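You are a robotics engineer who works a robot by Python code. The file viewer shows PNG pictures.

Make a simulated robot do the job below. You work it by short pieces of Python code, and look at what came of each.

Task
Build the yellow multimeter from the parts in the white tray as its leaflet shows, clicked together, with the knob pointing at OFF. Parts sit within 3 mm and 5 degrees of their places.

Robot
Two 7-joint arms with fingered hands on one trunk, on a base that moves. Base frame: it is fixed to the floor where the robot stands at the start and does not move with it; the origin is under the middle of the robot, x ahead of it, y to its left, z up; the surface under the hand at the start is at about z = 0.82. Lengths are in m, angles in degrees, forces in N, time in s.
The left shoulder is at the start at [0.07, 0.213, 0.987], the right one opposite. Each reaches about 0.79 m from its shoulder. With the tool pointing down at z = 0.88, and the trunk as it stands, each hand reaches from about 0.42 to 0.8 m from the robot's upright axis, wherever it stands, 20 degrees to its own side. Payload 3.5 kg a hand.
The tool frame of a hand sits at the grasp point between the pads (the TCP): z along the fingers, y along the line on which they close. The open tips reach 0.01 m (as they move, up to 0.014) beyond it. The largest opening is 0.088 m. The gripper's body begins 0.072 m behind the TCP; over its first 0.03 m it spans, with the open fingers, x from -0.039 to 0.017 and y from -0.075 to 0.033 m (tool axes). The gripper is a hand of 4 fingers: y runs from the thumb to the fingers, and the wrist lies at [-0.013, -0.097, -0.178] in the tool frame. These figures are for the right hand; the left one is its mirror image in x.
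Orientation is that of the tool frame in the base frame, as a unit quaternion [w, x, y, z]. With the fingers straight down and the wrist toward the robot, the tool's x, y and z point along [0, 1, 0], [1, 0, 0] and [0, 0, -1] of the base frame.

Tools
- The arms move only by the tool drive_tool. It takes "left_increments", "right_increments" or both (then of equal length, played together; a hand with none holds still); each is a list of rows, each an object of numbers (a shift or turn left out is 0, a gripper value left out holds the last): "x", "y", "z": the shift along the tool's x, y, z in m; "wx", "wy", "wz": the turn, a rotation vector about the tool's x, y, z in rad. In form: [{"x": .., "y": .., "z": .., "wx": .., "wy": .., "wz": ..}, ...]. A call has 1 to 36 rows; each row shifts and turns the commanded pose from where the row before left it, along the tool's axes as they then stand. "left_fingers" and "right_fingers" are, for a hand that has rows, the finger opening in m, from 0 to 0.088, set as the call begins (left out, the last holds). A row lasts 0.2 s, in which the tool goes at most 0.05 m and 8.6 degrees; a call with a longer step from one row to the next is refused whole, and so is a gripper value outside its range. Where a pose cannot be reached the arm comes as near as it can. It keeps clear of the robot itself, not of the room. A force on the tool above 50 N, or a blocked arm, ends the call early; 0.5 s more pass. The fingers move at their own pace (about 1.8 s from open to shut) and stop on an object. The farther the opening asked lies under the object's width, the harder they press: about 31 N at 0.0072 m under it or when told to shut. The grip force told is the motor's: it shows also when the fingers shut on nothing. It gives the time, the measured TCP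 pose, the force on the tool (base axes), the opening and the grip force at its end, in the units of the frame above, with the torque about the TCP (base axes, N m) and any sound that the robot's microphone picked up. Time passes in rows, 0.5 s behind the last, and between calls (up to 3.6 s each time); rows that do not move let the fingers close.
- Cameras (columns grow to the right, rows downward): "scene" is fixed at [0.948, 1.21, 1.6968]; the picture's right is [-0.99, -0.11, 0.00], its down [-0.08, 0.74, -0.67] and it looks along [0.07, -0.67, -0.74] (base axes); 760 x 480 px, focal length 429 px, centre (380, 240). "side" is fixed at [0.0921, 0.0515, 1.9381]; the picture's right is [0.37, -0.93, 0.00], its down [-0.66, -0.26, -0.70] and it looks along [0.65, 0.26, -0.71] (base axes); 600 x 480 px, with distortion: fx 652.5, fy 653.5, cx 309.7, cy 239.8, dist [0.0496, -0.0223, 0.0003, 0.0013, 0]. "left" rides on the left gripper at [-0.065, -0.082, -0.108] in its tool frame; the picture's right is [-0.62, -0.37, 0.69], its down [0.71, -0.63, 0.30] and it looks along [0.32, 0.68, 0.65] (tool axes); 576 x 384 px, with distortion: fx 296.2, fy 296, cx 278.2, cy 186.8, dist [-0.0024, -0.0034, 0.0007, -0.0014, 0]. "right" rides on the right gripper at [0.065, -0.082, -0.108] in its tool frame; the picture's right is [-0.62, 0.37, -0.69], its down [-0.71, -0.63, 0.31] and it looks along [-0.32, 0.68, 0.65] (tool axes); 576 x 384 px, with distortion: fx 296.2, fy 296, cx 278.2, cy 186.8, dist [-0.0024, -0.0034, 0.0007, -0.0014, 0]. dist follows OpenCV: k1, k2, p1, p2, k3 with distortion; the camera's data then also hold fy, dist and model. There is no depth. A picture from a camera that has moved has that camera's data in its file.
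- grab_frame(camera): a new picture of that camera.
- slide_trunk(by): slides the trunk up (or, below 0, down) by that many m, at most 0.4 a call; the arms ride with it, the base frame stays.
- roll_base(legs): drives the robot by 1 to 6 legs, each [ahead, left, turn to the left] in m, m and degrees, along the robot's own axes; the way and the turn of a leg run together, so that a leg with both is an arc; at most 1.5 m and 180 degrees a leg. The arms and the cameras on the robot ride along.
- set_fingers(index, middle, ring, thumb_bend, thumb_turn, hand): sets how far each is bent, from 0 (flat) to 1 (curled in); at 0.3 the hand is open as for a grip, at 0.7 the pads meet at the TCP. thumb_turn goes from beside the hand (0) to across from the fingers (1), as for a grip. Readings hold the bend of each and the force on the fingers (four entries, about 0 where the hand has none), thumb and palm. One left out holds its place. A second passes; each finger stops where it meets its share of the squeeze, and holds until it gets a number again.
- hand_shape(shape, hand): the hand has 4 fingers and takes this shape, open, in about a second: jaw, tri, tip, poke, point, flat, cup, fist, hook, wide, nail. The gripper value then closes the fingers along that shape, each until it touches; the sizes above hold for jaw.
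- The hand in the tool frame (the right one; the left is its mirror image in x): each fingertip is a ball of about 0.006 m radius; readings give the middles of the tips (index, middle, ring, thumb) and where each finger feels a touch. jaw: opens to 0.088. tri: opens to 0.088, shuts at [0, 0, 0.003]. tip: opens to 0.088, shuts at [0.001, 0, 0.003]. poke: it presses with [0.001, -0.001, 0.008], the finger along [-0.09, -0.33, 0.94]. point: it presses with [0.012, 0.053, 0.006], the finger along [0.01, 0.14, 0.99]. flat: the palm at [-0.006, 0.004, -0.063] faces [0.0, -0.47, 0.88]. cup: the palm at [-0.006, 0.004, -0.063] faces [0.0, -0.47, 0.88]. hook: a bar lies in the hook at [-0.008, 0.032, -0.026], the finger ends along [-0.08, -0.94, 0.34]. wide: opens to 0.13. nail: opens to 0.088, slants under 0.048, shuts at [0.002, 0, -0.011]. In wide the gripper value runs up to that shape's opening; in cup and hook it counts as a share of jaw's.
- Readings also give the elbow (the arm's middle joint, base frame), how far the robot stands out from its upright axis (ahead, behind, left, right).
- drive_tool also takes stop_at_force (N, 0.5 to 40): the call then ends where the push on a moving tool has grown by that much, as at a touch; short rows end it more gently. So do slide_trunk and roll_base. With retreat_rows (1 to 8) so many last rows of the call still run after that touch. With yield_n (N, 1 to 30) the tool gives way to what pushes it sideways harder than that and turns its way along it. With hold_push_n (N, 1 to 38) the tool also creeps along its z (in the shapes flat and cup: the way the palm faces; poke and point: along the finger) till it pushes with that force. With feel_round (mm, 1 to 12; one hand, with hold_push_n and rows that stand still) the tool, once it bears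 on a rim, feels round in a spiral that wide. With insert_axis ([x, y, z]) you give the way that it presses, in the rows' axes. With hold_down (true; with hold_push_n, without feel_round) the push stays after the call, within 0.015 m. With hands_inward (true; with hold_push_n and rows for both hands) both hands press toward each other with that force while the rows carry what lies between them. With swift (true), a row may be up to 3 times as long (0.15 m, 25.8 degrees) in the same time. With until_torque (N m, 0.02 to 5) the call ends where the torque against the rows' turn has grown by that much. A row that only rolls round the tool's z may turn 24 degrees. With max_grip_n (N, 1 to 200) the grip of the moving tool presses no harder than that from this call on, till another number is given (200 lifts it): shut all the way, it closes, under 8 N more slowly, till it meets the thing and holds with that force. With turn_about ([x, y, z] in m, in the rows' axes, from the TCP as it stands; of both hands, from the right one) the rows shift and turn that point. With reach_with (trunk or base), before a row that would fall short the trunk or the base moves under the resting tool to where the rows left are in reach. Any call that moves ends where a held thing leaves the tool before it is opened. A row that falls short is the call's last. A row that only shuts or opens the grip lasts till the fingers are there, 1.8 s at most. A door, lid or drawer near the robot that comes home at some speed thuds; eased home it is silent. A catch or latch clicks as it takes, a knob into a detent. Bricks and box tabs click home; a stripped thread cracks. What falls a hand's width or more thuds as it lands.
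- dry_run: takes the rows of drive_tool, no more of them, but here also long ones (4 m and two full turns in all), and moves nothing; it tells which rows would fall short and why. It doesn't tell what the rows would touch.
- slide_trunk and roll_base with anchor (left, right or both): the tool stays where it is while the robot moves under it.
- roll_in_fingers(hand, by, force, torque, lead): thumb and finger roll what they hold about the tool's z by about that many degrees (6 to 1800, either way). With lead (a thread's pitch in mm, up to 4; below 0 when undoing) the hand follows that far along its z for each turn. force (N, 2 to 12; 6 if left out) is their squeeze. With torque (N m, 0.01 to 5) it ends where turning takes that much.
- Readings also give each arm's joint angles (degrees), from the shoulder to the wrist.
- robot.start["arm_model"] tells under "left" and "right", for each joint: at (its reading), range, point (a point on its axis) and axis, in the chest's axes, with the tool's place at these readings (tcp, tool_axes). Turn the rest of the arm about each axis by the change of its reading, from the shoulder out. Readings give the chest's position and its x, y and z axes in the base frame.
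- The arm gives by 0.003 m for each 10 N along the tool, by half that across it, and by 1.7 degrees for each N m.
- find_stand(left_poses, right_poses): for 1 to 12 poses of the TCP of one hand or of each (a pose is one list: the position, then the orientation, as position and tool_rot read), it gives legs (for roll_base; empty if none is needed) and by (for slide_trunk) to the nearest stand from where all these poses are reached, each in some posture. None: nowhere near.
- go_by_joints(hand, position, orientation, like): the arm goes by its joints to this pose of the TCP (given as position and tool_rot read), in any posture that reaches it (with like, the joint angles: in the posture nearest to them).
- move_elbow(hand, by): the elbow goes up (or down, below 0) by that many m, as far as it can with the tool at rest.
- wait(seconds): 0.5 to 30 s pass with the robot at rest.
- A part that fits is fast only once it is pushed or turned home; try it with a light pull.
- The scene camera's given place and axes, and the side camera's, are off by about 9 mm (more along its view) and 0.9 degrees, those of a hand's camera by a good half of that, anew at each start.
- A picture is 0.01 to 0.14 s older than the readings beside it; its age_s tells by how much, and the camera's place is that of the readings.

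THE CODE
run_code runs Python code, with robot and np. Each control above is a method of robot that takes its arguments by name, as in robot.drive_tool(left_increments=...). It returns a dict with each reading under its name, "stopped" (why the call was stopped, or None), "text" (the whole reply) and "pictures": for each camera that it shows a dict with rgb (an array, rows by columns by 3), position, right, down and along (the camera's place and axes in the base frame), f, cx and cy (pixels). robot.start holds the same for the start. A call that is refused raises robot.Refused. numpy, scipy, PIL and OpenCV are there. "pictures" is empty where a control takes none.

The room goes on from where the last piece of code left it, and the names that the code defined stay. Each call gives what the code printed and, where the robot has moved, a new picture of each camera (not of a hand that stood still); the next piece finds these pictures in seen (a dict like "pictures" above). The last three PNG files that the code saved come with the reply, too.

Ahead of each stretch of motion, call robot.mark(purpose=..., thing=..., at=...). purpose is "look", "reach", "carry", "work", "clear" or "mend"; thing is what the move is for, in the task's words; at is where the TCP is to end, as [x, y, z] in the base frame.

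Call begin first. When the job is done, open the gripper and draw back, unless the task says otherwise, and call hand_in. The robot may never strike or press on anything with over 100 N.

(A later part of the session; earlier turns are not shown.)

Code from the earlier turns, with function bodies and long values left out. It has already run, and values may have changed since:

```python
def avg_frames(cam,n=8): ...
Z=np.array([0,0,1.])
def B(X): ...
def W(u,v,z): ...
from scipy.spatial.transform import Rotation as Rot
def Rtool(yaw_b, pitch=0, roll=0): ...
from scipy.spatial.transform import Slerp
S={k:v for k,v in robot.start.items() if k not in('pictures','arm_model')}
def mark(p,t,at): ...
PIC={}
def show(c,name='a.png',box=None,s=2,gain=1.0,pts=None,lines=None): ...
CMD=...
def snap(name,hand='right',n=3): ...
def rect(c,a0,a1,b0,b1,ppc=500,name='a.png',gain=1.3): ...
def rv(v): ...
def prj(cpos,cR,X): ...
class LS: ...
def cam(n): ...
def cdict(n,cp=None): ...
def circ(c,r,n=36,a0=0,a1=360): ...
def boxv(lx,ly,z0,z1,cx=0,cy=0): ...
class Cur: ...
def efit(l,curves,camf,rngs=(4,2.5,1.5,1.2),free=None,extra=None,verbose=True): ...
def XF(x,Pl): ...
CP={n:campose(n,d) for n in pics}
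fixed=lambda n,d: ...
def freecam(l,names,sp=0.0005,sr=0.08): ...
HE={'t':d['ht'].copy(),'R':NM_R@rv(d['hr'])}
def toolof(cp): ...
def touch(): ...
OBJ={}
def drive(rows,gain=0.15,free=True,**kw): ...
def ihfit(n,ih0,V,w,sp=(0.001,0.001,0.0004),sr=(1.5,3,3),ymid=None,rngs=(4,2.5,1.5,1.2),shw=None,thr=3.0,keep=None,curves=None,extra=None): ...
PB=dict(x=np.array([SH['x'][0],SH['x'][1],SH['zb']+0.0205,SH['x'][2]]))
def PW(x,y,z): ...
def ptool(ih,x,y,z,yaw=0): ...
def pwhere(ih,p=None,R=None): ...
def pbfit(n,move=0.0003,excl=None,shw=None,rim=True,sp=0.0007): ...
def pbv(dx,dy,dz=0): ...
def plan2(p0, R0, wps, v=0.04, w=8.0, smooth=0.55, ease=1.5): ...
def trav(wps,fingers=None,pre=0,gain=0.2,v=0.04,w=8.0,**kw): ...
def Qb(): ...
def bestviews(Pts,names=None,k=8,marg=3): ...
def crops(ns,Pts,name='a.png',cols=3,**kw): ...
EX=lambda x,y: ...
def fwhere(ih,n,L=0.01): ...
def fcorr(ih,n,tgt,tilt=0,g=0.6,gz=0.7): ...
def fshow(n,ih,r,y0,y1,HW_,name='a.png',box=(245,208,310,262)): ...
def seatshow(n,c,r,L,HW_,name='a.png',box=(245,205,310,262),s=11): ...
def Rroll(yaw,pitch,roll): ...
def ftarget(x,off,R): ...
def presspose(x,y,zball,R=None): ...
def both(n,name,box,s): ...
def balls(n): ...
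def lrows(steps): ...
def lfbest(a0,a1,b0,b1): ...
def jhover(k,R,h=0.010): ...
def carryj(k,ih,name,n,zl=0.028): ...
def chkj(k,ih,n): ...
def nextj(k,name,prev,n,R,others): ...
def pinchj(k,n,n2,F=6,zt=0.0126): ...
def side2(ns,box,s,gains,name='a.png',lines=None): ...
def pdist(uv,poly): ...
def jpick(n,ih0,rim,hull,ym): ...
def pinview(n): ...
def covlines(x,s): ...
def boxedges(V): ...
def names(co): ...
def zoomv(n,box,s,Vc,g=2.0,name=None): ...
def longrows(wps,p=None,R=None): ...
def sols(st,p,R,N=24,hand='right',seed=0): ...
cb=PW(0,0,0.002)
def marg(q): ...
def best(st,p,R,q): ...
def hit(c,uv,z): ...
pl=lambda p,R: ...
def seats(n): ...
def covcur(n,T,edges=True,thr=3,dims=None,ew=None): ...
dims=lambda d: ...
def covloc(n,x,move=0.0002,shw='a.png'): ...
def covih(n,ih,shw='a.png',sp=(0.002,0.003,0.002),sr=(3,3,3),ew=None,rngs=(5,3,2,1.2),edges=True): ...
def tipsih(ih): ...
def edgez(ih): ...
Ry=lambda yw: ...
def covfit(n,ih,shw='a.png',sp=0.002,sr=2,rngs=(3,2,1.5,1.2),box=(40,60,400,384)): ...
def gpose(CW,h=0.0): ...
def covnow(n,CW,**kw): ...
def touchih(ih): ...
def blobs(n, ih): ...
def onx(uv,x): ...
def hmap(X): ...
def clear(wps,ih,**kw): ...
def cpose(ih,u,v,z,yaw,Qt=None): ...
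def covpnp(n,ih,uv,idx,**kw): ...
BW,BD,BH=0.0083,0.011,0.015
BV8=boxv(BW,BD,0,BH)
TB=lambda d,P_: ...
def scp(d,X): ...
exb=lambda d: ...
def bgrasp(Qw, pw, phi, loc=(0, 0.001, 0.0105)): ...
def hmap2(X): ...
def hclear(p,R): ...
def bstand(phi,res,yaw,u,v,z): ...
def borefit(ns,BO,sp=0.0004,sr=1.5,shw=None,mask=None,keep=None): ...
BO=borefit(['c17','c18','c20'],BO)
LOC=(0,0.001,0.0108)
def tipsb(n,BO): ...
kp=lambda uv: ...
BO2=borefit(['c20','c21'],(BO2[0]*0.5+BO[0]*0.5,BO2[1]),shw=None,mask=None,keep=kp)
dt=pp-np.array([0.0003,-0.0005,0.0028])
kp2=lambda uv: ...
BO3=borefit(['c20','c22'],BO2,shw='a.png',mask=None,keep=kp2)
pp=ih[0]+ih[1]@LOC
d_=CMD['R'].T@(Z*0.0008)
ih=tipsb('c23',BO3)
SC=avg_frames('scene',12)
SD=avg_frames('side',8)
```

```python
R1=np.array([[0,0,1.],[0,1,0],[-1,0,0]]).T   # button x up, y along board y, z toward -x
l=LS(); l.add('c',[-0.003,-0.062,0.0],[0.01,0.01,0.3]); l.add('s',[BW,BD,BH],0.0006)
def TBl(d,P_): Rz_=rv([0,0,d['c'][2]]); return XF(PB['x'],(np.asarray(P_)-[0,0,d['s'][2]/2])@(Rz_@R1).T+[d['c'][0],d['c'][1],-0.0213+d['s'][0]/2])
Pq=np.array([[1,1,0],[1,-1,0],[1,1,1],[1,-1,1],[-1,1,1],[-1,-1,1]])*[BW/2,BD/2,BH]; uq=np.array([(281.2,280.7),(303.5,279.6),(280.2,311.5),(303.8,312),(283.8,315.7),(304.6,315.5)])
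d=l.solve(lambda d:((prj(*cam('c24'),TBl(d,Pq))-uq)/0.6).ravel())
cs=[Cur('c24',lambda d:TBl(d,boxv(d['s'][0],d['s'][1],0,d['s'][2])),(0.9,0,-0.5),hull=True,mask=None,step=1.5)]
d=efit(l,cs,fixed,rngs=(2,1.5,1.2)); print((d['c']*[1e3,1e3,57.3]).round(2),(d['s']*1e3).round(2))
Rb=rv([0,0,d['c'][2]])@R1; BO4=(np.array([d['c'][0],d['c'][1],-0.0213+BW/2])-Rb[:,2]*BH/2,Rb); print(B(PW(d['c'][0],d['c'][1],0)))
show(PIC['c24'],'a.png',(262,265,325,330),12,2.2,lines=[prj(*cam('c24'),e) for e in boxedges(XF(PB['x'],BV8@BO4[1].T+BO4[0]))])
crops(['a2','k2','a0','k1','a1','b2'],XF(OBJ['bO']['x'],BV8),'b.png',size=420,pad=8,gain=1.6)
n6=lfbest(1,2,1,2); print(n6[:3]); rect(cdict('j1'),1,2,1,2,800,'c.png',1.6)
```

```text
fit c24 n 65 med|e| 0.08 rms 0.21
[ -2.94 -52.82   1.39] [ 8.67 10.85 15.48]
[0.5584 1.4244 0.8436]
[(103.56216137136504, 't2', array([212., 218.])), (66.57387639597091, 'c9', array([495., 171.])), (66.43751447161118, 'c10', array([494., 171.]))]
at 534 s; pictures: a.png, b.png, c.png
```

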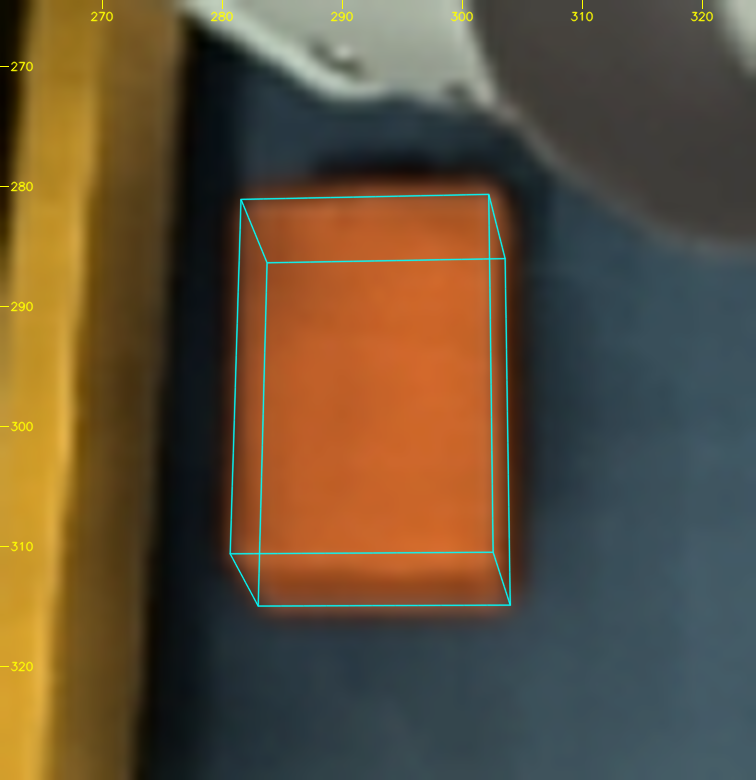

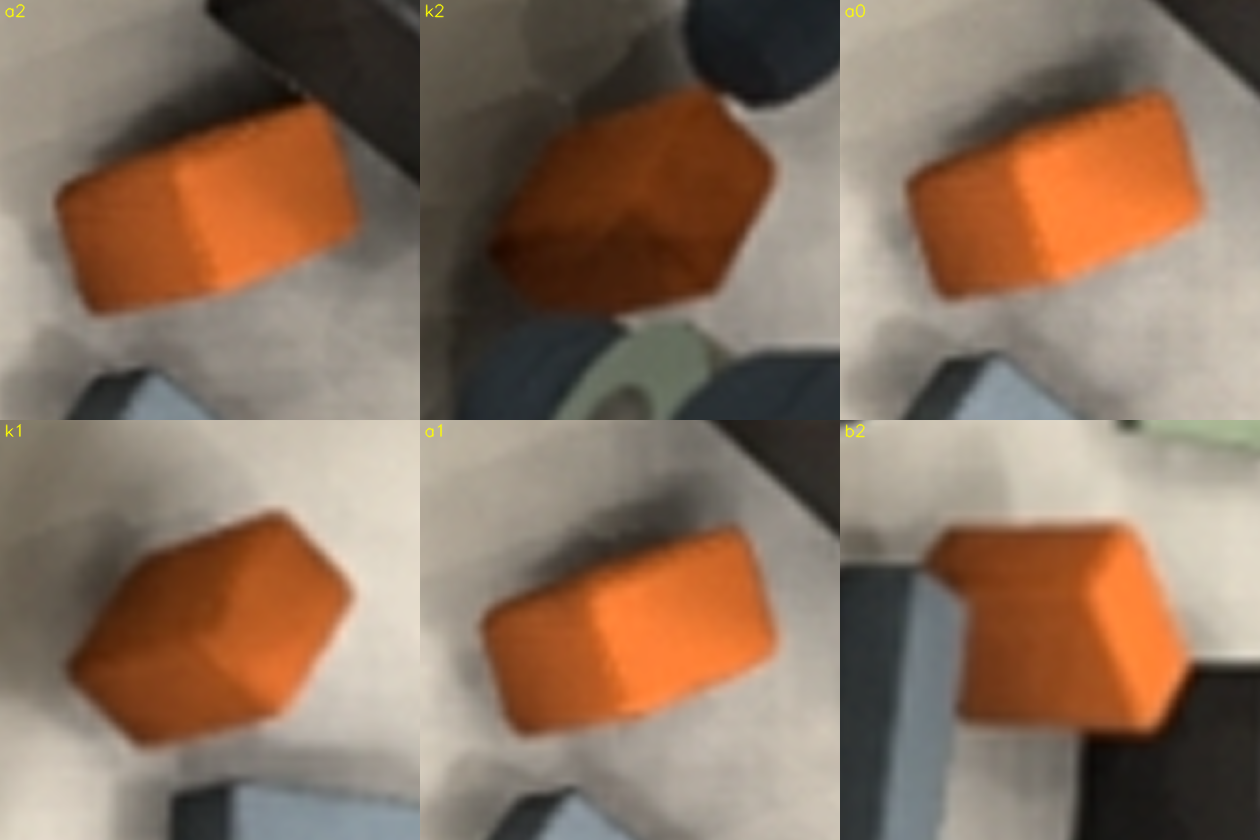

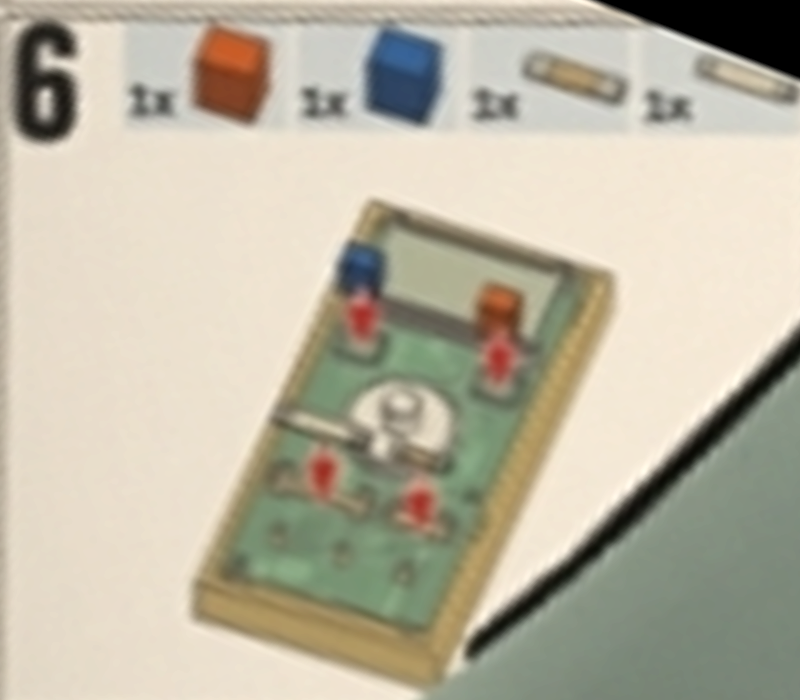

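```python
qn=np.array(S['right_joint angles'])
def mg(st,p,R,seeds):
    o=[best(st,p,R,np.array(q,float)) for q in seeds]; o.sort(key=lambda t:-t[1]); return o[0]
psh=PW(-0.003,0,0.0235); pso=PW(0.0244,-0.0242,0.014); pbn=PW(-0.003,-0.053,-0.011)
print('roll +45 at yaw 110: z',B(Rtool(110,0,45)[:,2]),'x',B(Rtool(110,0,45)[:,0]))
for hd,z in ((8.9,1.253),(8.9,1.17),(20,1.253),(30,1.253)):
    st=(0.128,1.2797,hd,z); print('heading',hd,z)
    f_=lambda p,R,seeds:'%.0f'%mg(st,p,R,seeds)[1]
    s0=[[82,4,60,85,59,42,0]]; s1=[[82,-4,58,64,24,-22,-111],[80,0,30,60,-20,-40,-70]]; s2=[[86,0,8,106,-60,60,-149],[80,2,54,90,10,30,-125]]
    print('  pick0',f_(pbn,Rtool(21),s0),' lay',{y:f_(psh,Rtool(y),s0) for y in (10,-10,-30,-70,110)})
    print('  pick1',{(y,ro):f_(psh,Rtool(y,0,ro),s1+[qn]) for y,ro in ((100,40),(80,40),(60,40),(20,45))})
    print('  seat',{ro:(f_(pso,Rtool(110,0,ro),s2),mg(st,pso,Rtool(110,0,ro),s2)[0].round(0).tolist()) for ro in (-45,-52)})
```

```text
roll +45 at yaw 110: z [-0.6645 -0.2418 -0.7071] x [-0.6645 -0.2418  0.7071]
heading 8.9 1.253
  pick0 28  lay {10: '7', -10: '-1', -30: '-1', -70: '-1', 110: '21'}
  pick1 {(100, 40): '-1', (80, 40): '19', (60, 40): '33', (20, 45): '41'}
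  seat {-45: ('24', [87.0, 1.0, 37.0, 91.0, -16.0, 29.0, -133.0]), -52: ('21', [85.0, -2.0, 32.0, 91.0, -26.0, 35.0, -140.0])}
heading 8.9 1.17
  pick0 17  lay {10: '1', -10: '-1', -30: '-1', -70: '-1', 110: '24'}
  pick1 {(100, 40): '10', (80, 40): '26', (60, 40): '37', (20, 45): '38'}
  seat {-45: ('29', [99.0, 6.0, 45.0, 104.0, -5.0, 30.0, -127.0]), -52: ('26', [99.0, 3.0, 39.0, 105.0, -16.0, 37.0, -134.0])}
heading 20 1.253
  pick0 27  lay {10: '10', -10: '0', -30: '-1', -70: '-1', 110: '35'}
  pick1 {(100, 40): '23', (80, 40): '38', (60, 40): '47', (20, 45): '42'}
  seat {-45: ('29', [92.0, 6.0, 25.0, 101.0, -26.0, 38.0, -129.0]), -52: ('25', [90.0, 2.0, 20.0, 100.0, -37.0, 45.0, -137.0])}
heading 30 1.253
  pick0 28  lay {10: '14', -10: '6', -30: '0', -70: '-1', 110: '44'}
  pick1 {(100, 40): '41', (80, 40): '51', (60, 40): '51', (20, 45): '35'}
  seat {-45: ('32', [95.0, 9.0, 13.0, 108.0, -39.0, 46.0, -129.0]), -52: ('28', [91.0, 5.0, 8.0, 106.0, -52.0, 53.0, -140.0])}
at 534 s; pictures: none, as the robot has not moved
```

```python
for hd in (8.9,16,21):
    st=(0.128,1.2797,hd,1.253); f_=lambda p,R,seeds:'%.0f'%mg(st,p,R,seeds)[1]
    sA=[[82,4,60,85,59,42,0],[70,30,60,120,50,50,20]]; sB=[[89,15,41,76,4,-17,-97],[90,30,30,110,-20,0,-90]]
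    print(hd,'win0',f_(W(0.4816,1.10,0.83),Rtool(0),sA),f_(W(0.4816,1.10,0.86),Rtool(0),sA),'win90',f_(W(0.4816,1.10,0.835),Rtool(90),sB),f_(W(0.4816,1.10,0.87),Rtool(90),sB),
      'knob',f_(W(0.48,1.29,0.84),Rtool(90),sB),f_(W(0.48,1.29,0.88),Rtool(90),sB),'cover',f_(W(0.615,1.313,0.835),Rtool(90),sB),f_(cb,Rtool(110),sB),'winplace',f_(PW(0.054,0,0.015),Rtool(20),sA),f_(PW(0.054,0,0.015),Rtool(110),sB),
      'pick1',[f_(psh,Rtool(y,0,ro),s1+[qn]) for y,ro in ((105,40),(105,45),(110,42))],'lay',f_(psh,Rtool(15),s0))
```

```text
8.9 win0 12 6 win90 31 25 knob 31 25 cover 40 19 winplace 16 9 pick1 ['-1', '-1', '-1'] lay 21
16 win0 9 4 win90 28 22 knob 26 20 cover 45 28 winplace 22 22 pick1 ['-1', '-1', '-1'] lay 12
21 win0 8 2 win90 26 20 knob 23 16 cover 48 34 winplace 23 30 pick1 ['21', '15', '-1'] lay 13
at 534 s; pictures: none, as the robot has not moved
```

```python
BW,BD,BH=0.0086,0.0114,0.0156; BV8=boxv(BW,BD,0,BH)
BO4=(np.array([-0.00294,-0.0528,-0.0213+BW/2])-Rb[:,2]*BH/2,Rb)
yb=np.degrees(PB['x'][3])+1.4; R0b=Rtool(yb,-2.5,4); print('wrist side',B(-R0b[:,2]))
def p0b(h): return PW(-0.00294,-0.0537,-0.0213+0.0063+h)-R0b@np.array([0.0005,-0.0005,0.0028])
ph=p0b(0.013); mark('mend','orange button',p0b(0))
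Rm_=Slerp([0,1],Rot.from_matrix([CMD['R'],R0b]))([0.3]).as_matrix()[0]
wps=[(PW(0.010,-0.056,0.018),Rm_,0.012),(ph+Z*0.012,R0b),(ph,R0b,0.006)]
_,Pn,Rn=plan2(CMD['p'],CMD['R'],wps); print([hclear(p,R).min() for p,R in zip(Pn,Rn)]); print(hclear(p0b(0),R0b))
```

```text
wrist side [-0.0154 -0.0808  0.9966]
[np.float64(9.0), np.float64(13.0), np.float64(24.0), np.float64(26.0), np.float64(31.0), np.float64(39.0), np.float64(38.0), np.float64(38.0), np.float64(36.0), np.float64(32.0), np.float64(26.0), np.float64(25.0)]
[ 23.  29.  61.  82.  85.  51.  12.  26.  13.  23.  81.  87. 124.]
at 534 s; pictures: none, as the robot has not moved
```

```python
r=trav(wps,fingers=0.026,max_grip_n=5)
snap('c25',n=6); pbfit('c25',excl=EX,sp=0.001)
def bolie(n,BO,shw='a.png',keep=None,sp=0.0003):
    # the button lies still: the picture is placed on it as well as on the board
    l=LS(); cf=freecam(l,[n],0.0006,0.05)
    cs=[Cur(n,lambda d:XF(PB['x'],BV8@BO[1].T+BO[0]),(0.75,0.1,-0.2),hull=True,mask=True,step=1.5,keep=keep)]
    d=efit(l,cs,cf,rngs=(3,2,1.2)); CP[n]=cf(n,d); print('   shift',(B(d['dp'+n])*1e3).round(2))
    c=prj(*cam(n),XF(PB['x'],[BO[0]+BO[1][:,2]*BH/2]))[0]; show(PIC[n],shw,(c[0]-50,c[1]-45,c[0]+50,c[1]+45),11,2.0,lines=[prj(*cam(n),e) for e in boxedges(XF(PB['x'],BV8@BO[1].T+BO[0]))])
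bolie('c25',BO4); ih=tipsb('c25',BO4); print(balls('c25').round(1)[[0,3]])
```

```text
t 536.6 stop None | right B [0.5598 1.4241 0.8449] yaw 21.0 F [0.0, 0.6, -0.7] w 0.0277 gf 0.0
    right joints allow a turn about the tool's z of: [40.0, -150.0]
   cmd [0.5593 1.423  0.8444] meas-cmd mm [0.5 1.1 0.5] deg [ 0.11  0.23 -0.16] chest z 1.2533
   board [0.5432 1.4751 0.8436 0.3495] moved [ 0.01  0.1  -0.    0.18] n 54 med 0.21 cam [ 0.14 -0.56  0.28] sd [0.31 0.29 0.12]
  fit c25 n 39 med|e| 0.33 rms 0.37
   shift [ 0.71 -0.77  0.26]
   tips in button [ 17.   -2.2 -12.9] [16.4 -2.  25.9] []
[[ 17.8 -54.5  -0. ]
 [-21.  -55.3  -0.6]]
at 537 s; pictures: scene, right, side, a.png
```

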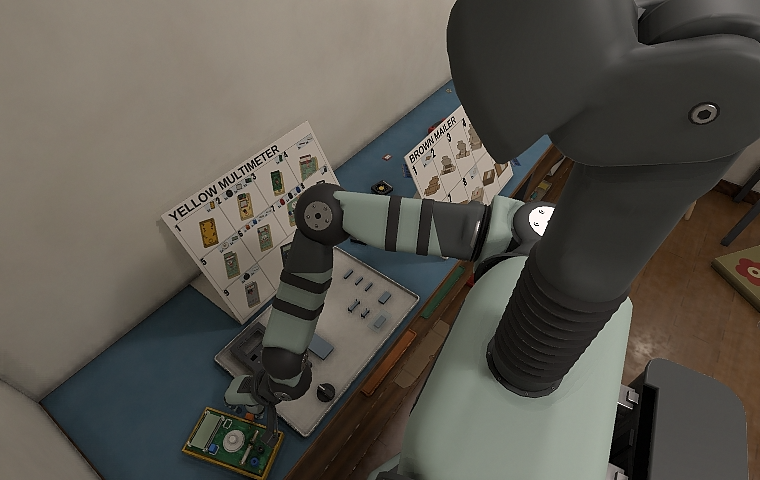

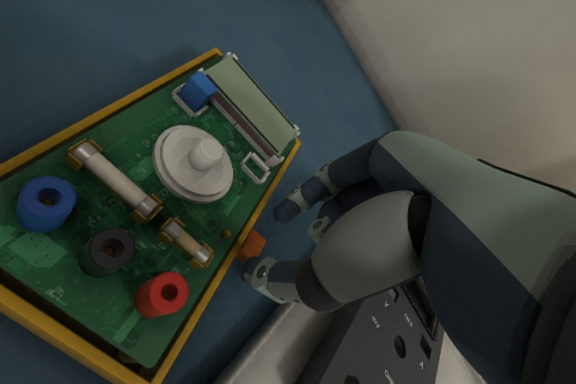

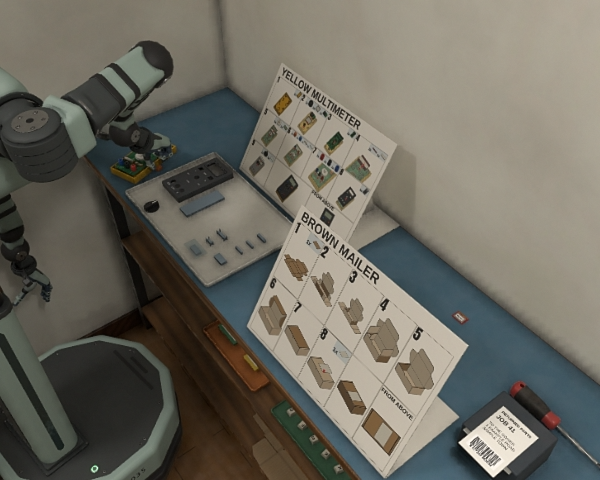

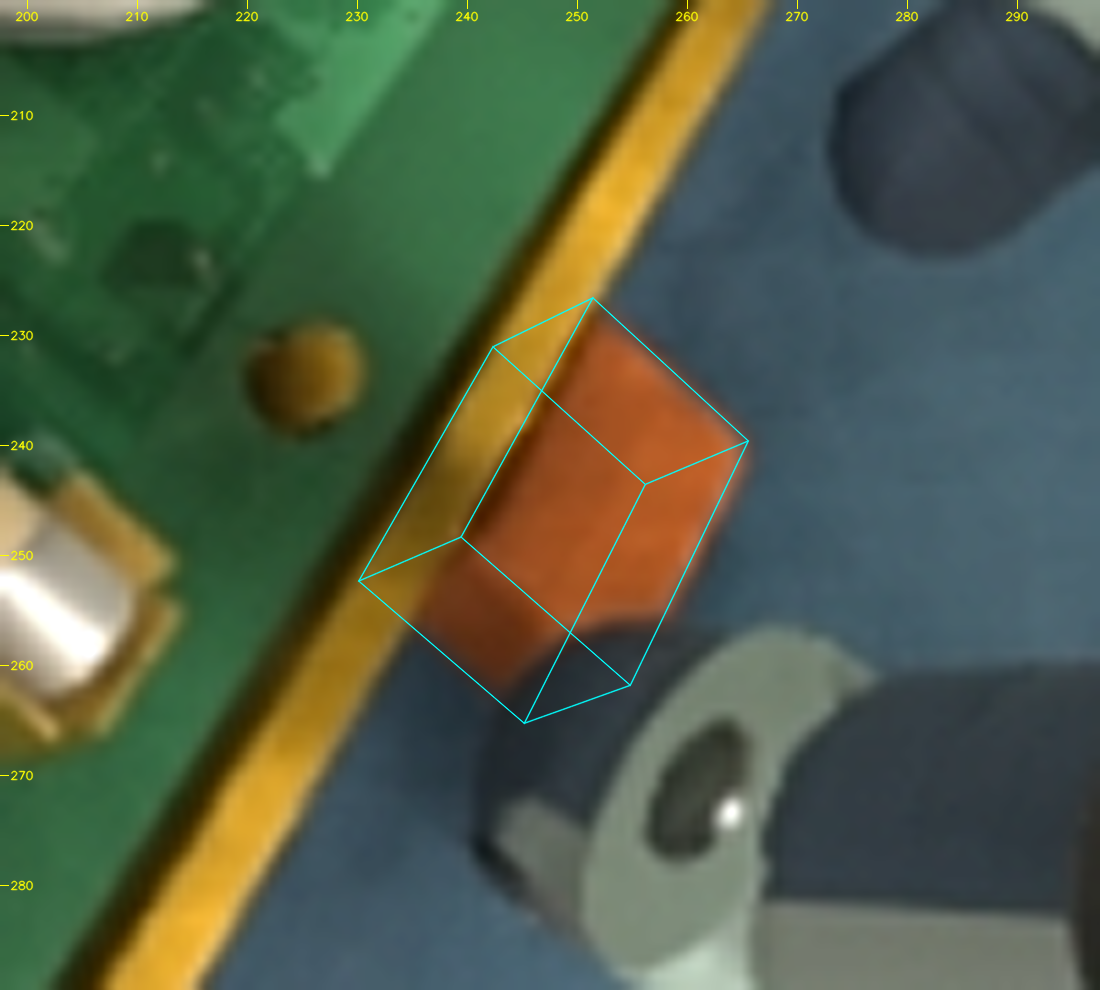

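```python
r=drive(lrows([(-0.5,0.5,-3),(-0.5,0.5,-3),(0,0,-3),(0,0,-2),(0,0,-1.5),(0,0,-1),(0,0,-0.8),(0,0,-0.7),(0,0,-0.7)]),free=False,stop_at_force=1.5)
snap('c26',n=6); pbfit('c26',excl=EX,sp=0.001); print(balls('c26').round(1)[[0,3]],touch(),S['right_finger forces'])
show(PIC['c26'],'a.png',(215,195,315,285),11,2.0,lines=[prj(*cam('c26'),e) for e in boxedges(XF(PB['x'],BV8@BO4[1].T+BO4[0]))])
```

```text
t 539.0 stop stopped in row 9 (right hand): the force on the tool changed by as much as was asked; the commanded pose now lies on the row's line, as far along as the tool got | right B [0.5585 1.4242 0.8301] yaw 21.2 F [0.3, -0.1, 1.8] w 0.0277 gf 0.1
    right joints allow a turn about the tool's z of: [40.0, -150.0] | stopped in row 9 (right hand): the force on the tool changed by as much as was asked; the commanded pose now lies on the row's line, as far along as the tool got
   cmd [0.5581 1.4238 0.8297] meas-cmd mm [0.3 0.4 0.4] deg [0.12 0.29 0.04] chest z 1.2537
   board [0.5432 1.4752 0.8436 0.3509] moved [ 0.    0.03 -0.    0.08] n 47 med 0.17 cam [0.23 0.15 1.31] sd [0.31 0.29 0.11]
[[ 17.  -52.6 -14.2]
 [-21.8 -53.4 -14.6]] ['right_touch: [-, -, -, [0.0006, -0.0215, 0.0103]]'] [0.0, 0.0, 0.0, 0.0, 1.6, 0.0]
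at 539 s; pictures: scene, right, side, a.png
```

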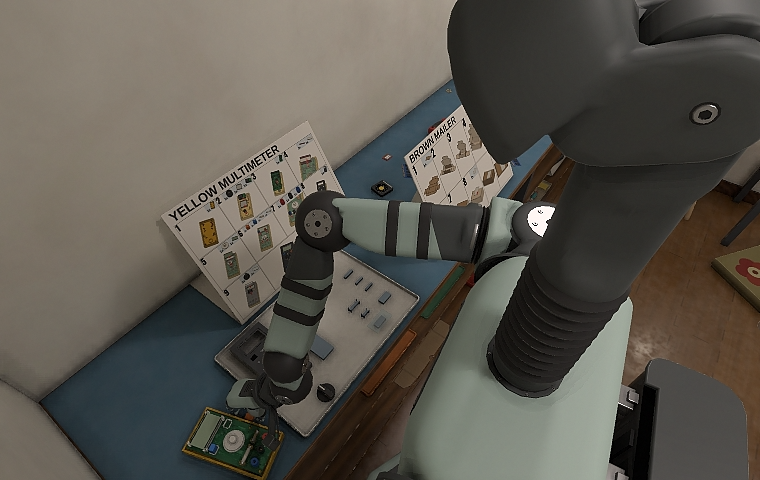

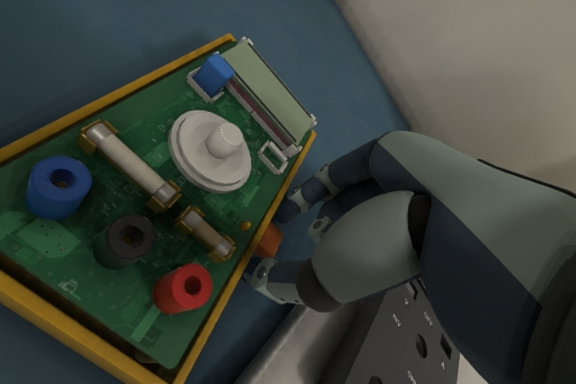

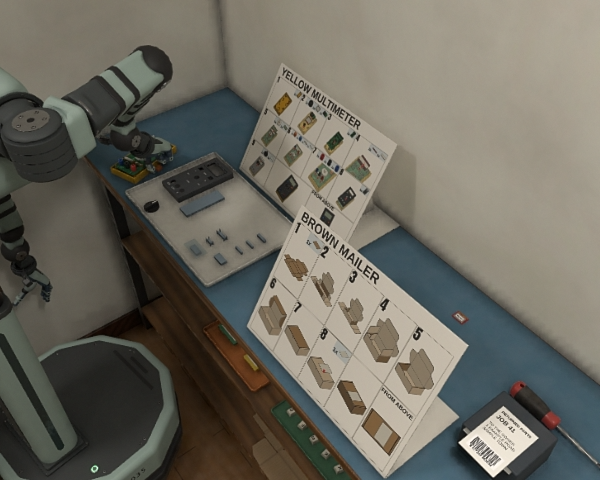

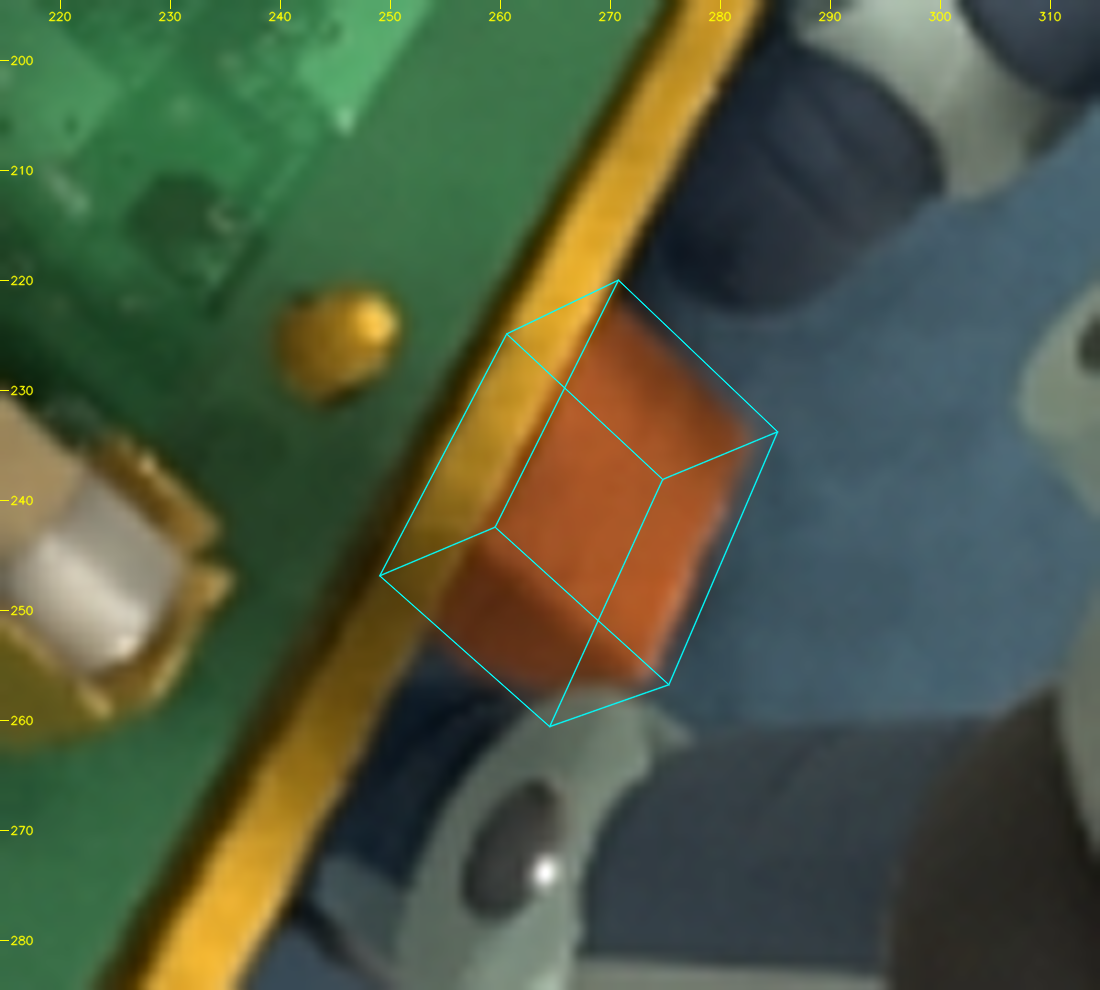

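```python
r=drive([dict(wx=0.02),{},{},{},{},{}],right_fingers=0.0,max_grip_n=4,hold_push_n=1.5,free=False)
print(S['right_fingertips'],S['right_finger forces'],touch())
snap('c27',n=6); pbfit('c27',excl=EX,sp=0.001); print(balls('c27').round(1)[[0,3]])
show(PIC['c27'],'a.png',(215,195,315,285),11,2.2,lines=[prj(*cam('c27'),e) for e in boxedges(XF(PB['x'],BV8@BO4[1].T+BO4[0]))])
```

```text
t 540.7 stop None | right B [0.5586 1.4241 0.8301] yaw 21.4 F [0.1, -0.3, 1.7] w 0.011 gf 3.9
    right joints allow a turn about the tool's z of: [40.0, -150.0]
   cmd [0.5581 1.4238 0.8297] meas-cmd mm [0.5 0.3 0.4] deg [-0.11 -0.2   0.23] chest z 1.2538
[[0.0004, 0.011, 0.004], [-0.0071, -0.0027, -0.0445], [-0.0206, -0.0057, -0.051], [0.0002, -0.0124, 0.0031]] [3.7, 0.0, 0.1, 0.0, 4.3, 0.1] ['right_touch: [[0.0007, 0.0076, 0.004], -, -, [-0.0005, -0.0089, 0.0031]]']
   board [0.5433 1.4753 0.8436 0.3489] moved [ 0.06  0.09  0.   -0.11] n 50 med 0.18 cam [-0.36 -0.4   0.11] sd [0.31 0.29 0.1 ]
[[  8.9 -52.3 -16.2]
 [-14.5 -53.2 -15.8]]
at 541 s; pictures: scene, right, side, a.png
```

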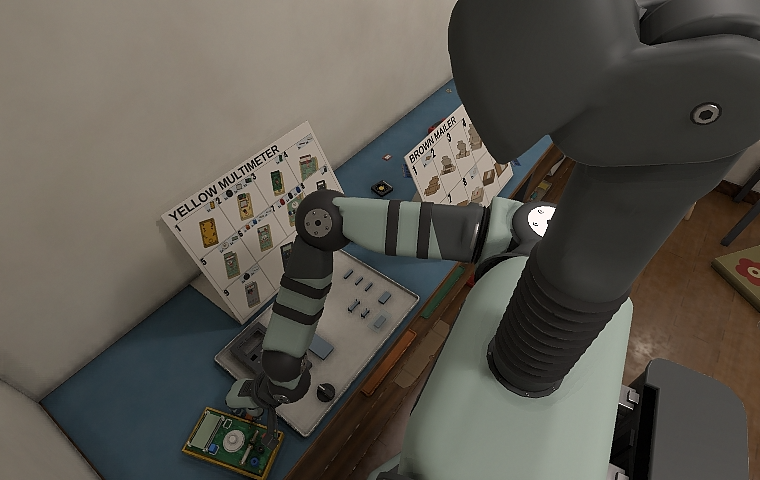

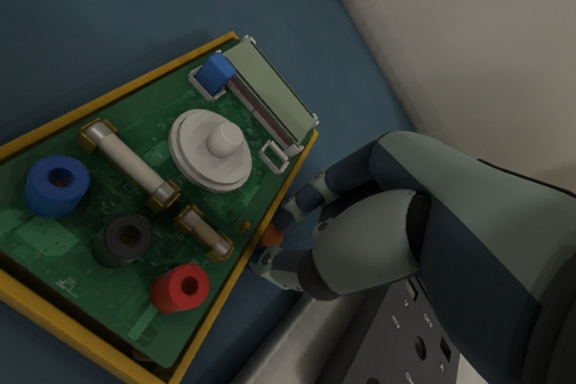

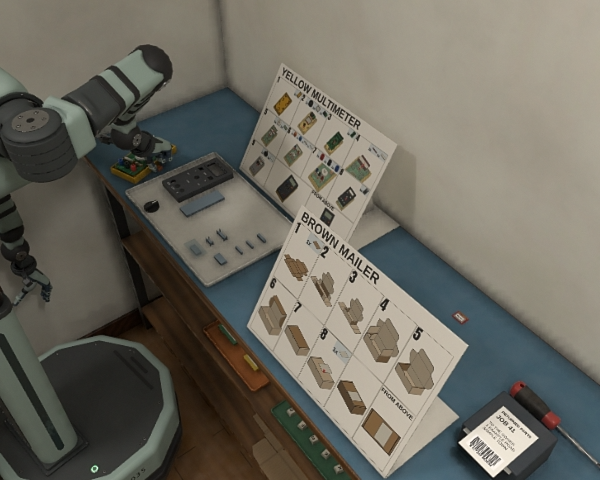

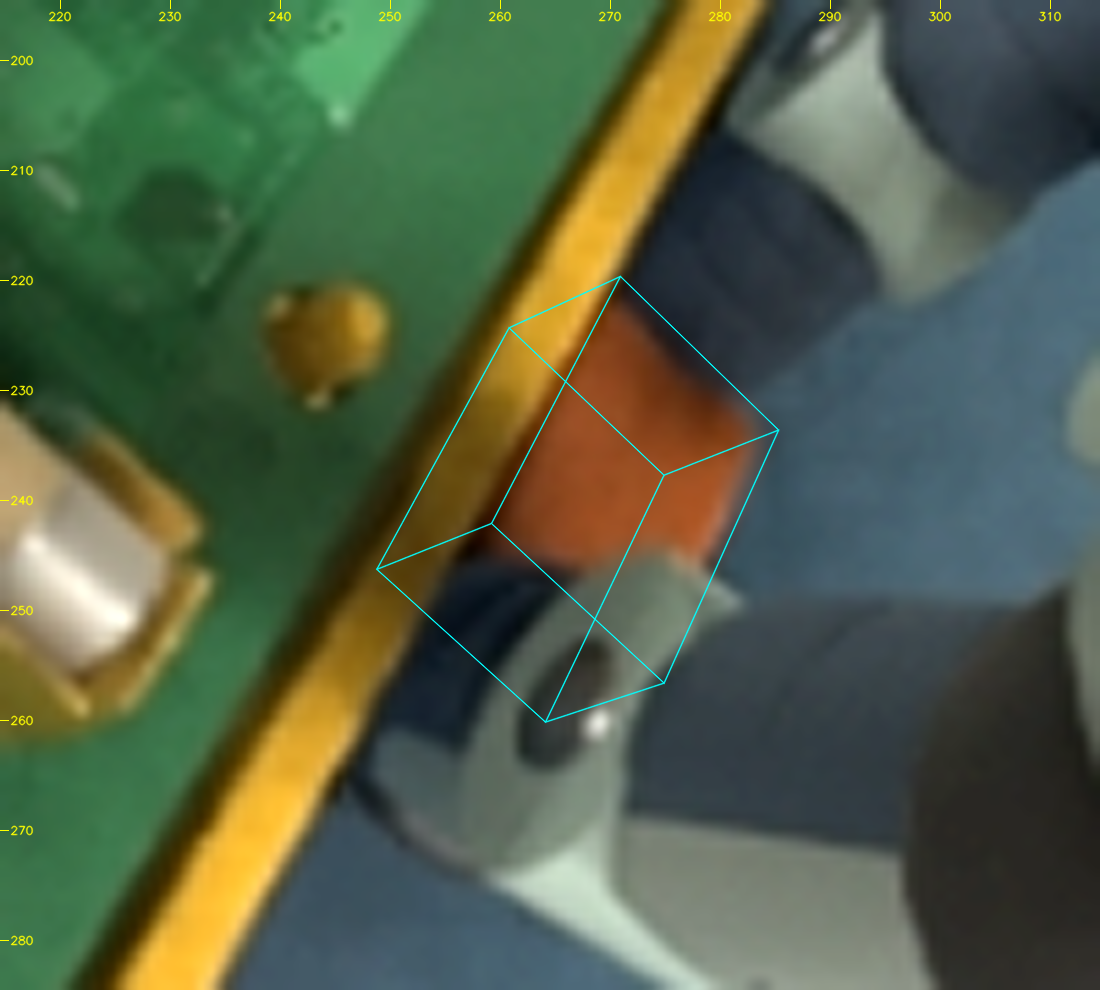

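```python
BW,BD,BH=0.0083,0.011,0.0152; BV8=boxv(BW,BD,0,BH)
LV=boxv(BH,BD,0,BW)   # the button as it lies: x along its length, z up
p_,R_=toolof(CP['c27']); Ql_=Qb()@rv([0,0,np.radians(1.4)]); ihL=(R_.T@(PW(-0.0034,-0.0522,-0.0213)-p_),R_.T@Ql_); print((ihL[0]*1e3).round(1))
pt,Rt=ptool(ihL,-0.003,0,0.0165+0.005,-5); p0=CMD['p'].copy()
mark('mend','orange button',ptool(ihL,-0.003,0,0.0165,-5)[0])
r=trav([(p0+Z*0.008+pbv(0,-0.001),CMD['R'],0.005),(p0+Z*0.045+pbv(0,-0.001),CMD['R'],0.014),(pt+Z*0.006,Rt,0.02),(pt,Rt,0.004)])
print(S['right_fingertips'],S['right_finger forces'],touch())
snap('c28',n=6); pbfit('c28',excl=EX,sp=0.001)
kpl=lambda uv:(uv[:,1]<240)|((uv[:,0]<252)&(uv[:,1]<245))
def lfit2(n,ih,keep=kpl,shw='a.png',V_=None,more=(),sp=(0.001,0.001,0.0006),sr=(3,3,3)):
    V_=LV if V_ is None else V_
    ih=ihfit(n,ih,None,None,sp=sp,sr=sr,rngs=(2.5,1.5,1.2),curves=lambda n,T:[Cur(n,lambda d:T(d,V_),(0.8,0,-0.8),hull=True,thr=4,keep=keep,mask=None,step=1.5)])
    show(PIC[n],shw,(222,195,312,280),12,1.7,lines=[prj(HE['t'],HE['R'],e@ih[1].T+ih[0]) for e in boxedges(V_)]+[(prj(*cam(n),XF(PB['x'],m)),(255,0,255)) for m in more]); return ih
shaft_top=circ([-0.003,0,0.0165],0.006,37,0,359.9)
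ihL=lfit2('c28',ihL,more=[shaft_top]); pwhere(ihL,*toolof(CP['c28']))
```

```text
[ 0.5 -1.4  8.9]
t 543.1 stop None | right B [0.5417 1.4756 0.8741] yaw 15.3 F [-0.2, -0.8, -0.2] w 0.0115 gf 4.3
    right joints allow a turn about the tool's z of: [20.0, -140.0]
   cmd [0.5419 1.4735 0.8739] meas-cmd mm [-0.2  2.2  0.2] deg [ 0.23 -0.15  0.27] chest z 1.2537
[[0.0004, 0.011, 0.004], [-0.0069, -0.0017, -0.0461], [-0.0215, -0.0052, -0.0535], [0.0009, -0.0129, 0.0014]] [3.3, 0.1, 0.0, 0.1, 3.3, 0.0] ['right_touch: [[0.0009, 0.0079, 0.0038], -, -, [0.0009, -0.0088, 0.0034]]']
   board [0.5433 1.4753 0.8436 0.3491] moved [-0.02  0.04  0.    0.01] n 24 med 0.32 cam [ 0.4  -0.23 -0.55] sd [0.29 0.3  0.16]
  fit c28 n 33 med|e| 0.25 rms 0.31
   in hand [ 1.05 -2.18  9.05] [-1.39  0.02 -0.49] sd [0.26 0.43 0.49] [2.14 1.67 1.22]
   part on board mm [-1.91  2.14 21.69] rpy [ 0.01 -1.62 -4.43]
at 543 s; pictures: scene, right, side, a.png
```

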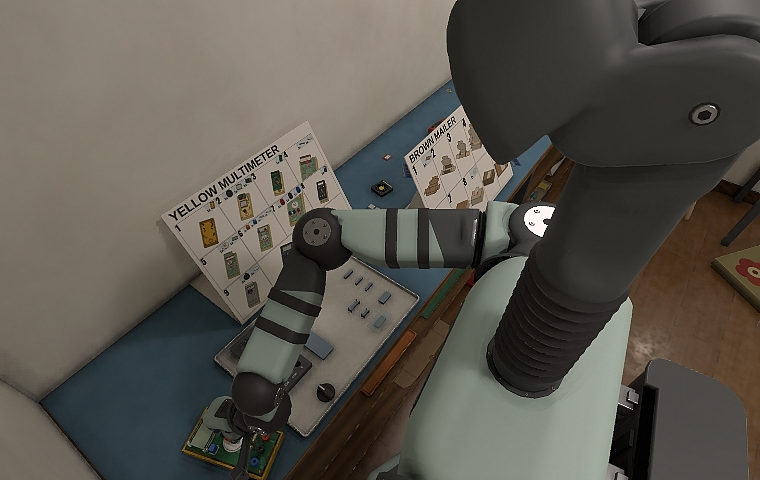

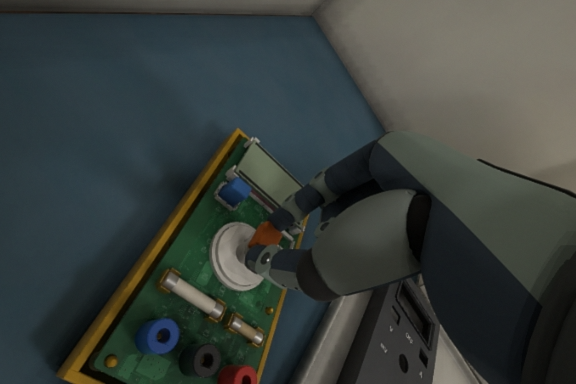

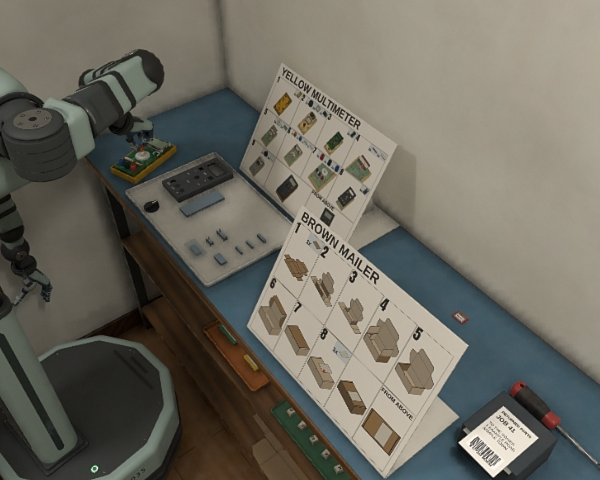

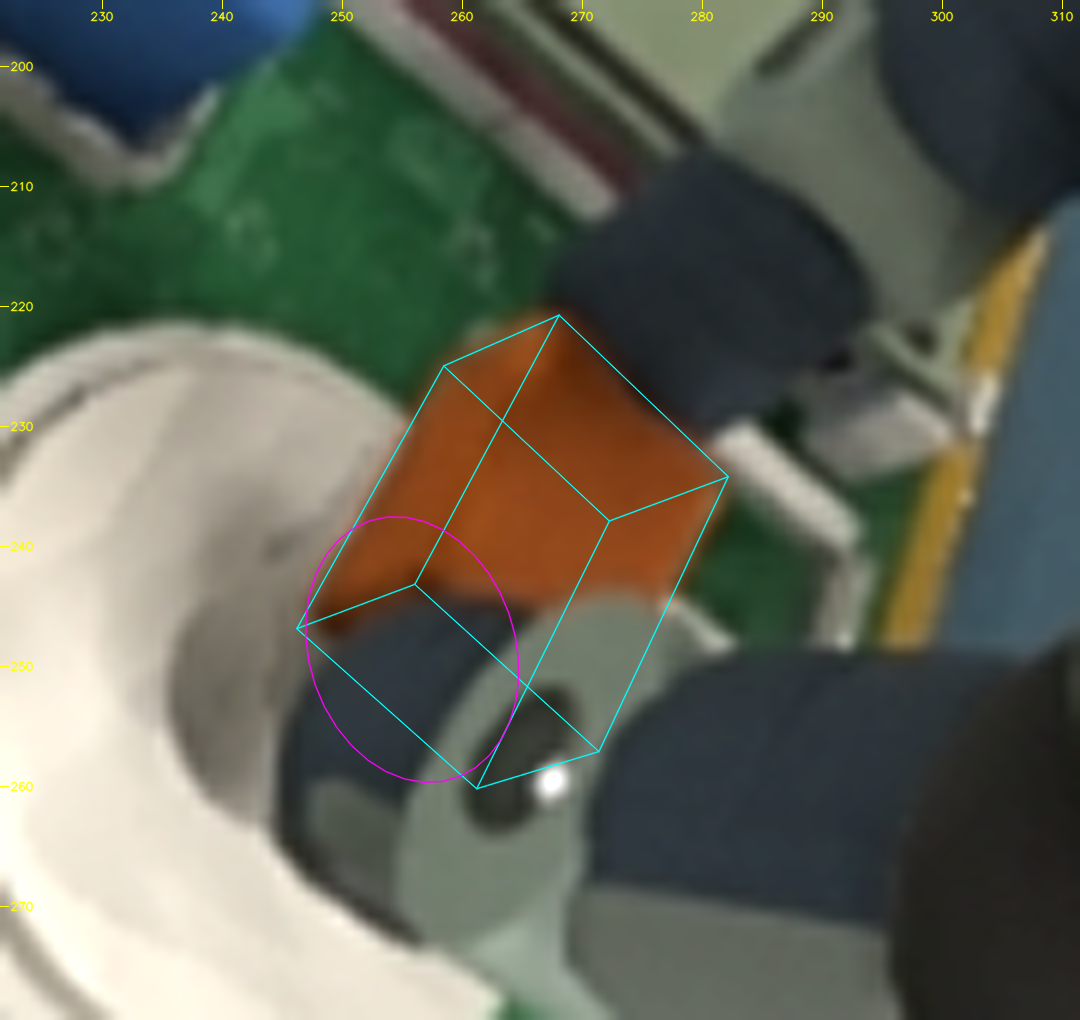

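```python
r=drive(lrows([(-0.8,-1.0,-1.5),(-0.7,-0.9,-1.5),(0,0,-1),(0,0,-0.8),(0,0,-0.7),(0,0,-0.6)]),free=False,stop_at_force=1.5)
snap('c29',n=6); pbfit('c29',excl=EX,sp=0.001); ihL2=lfit2('c29',ihL,more=[shaft_top]); pwhere(ihL2,*toolof(CP['c29'])); print(touch())
```

```text
t 544.6 stop stopped in row 5 (right hand): the force on the tool changed by as much as was asked; the commanded pose now lies on the row's line, as far along as the tool got | right B [0.5409 1.4718 0.8697] yaw 15.3 F [0.2, 0.2, 1.3] w 0.0115 gf 3.9
    right joints allow a turn about the tool's z of: [20.0, -150.0] | stopped in row 5 (right hand): the force on the tool changed by as much as was asked; the commanded pose now lies on the row's line, as far along as the tool got
   cmd [0.5409 1.4718 0.8695] meas-cmd mm [0.  0.  0.2] deg [ 0.19 -0.12  0.21] chest z 1.2537
   board [0.5432 1.4753 0.8436 0.3491] moved [-0.08  0.01 -0.   -0.  ] n 26 med 0.30 cam [1.02 0.13 0.42] sd [0.29 0.3  0.14]
  fit c29 n 34 med|e| 0.15 rms 0.28
   in hand [ 1.03 -2.09  8.98] [-0.58 -0.41 -0.37] sd [0.26 0.43 0.49] [2.13 1.63 1.21]
   part on board mm [-3.21 -0.55 18.33] rpy [-0.36 -2.16 -4.07]
['right_touch: [[0.001, 0.0076, 0.004], -, -, [0.0008, -0.0095, 0.0037]]']
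at 545 s; pictures: scene, right, side, a.png
```

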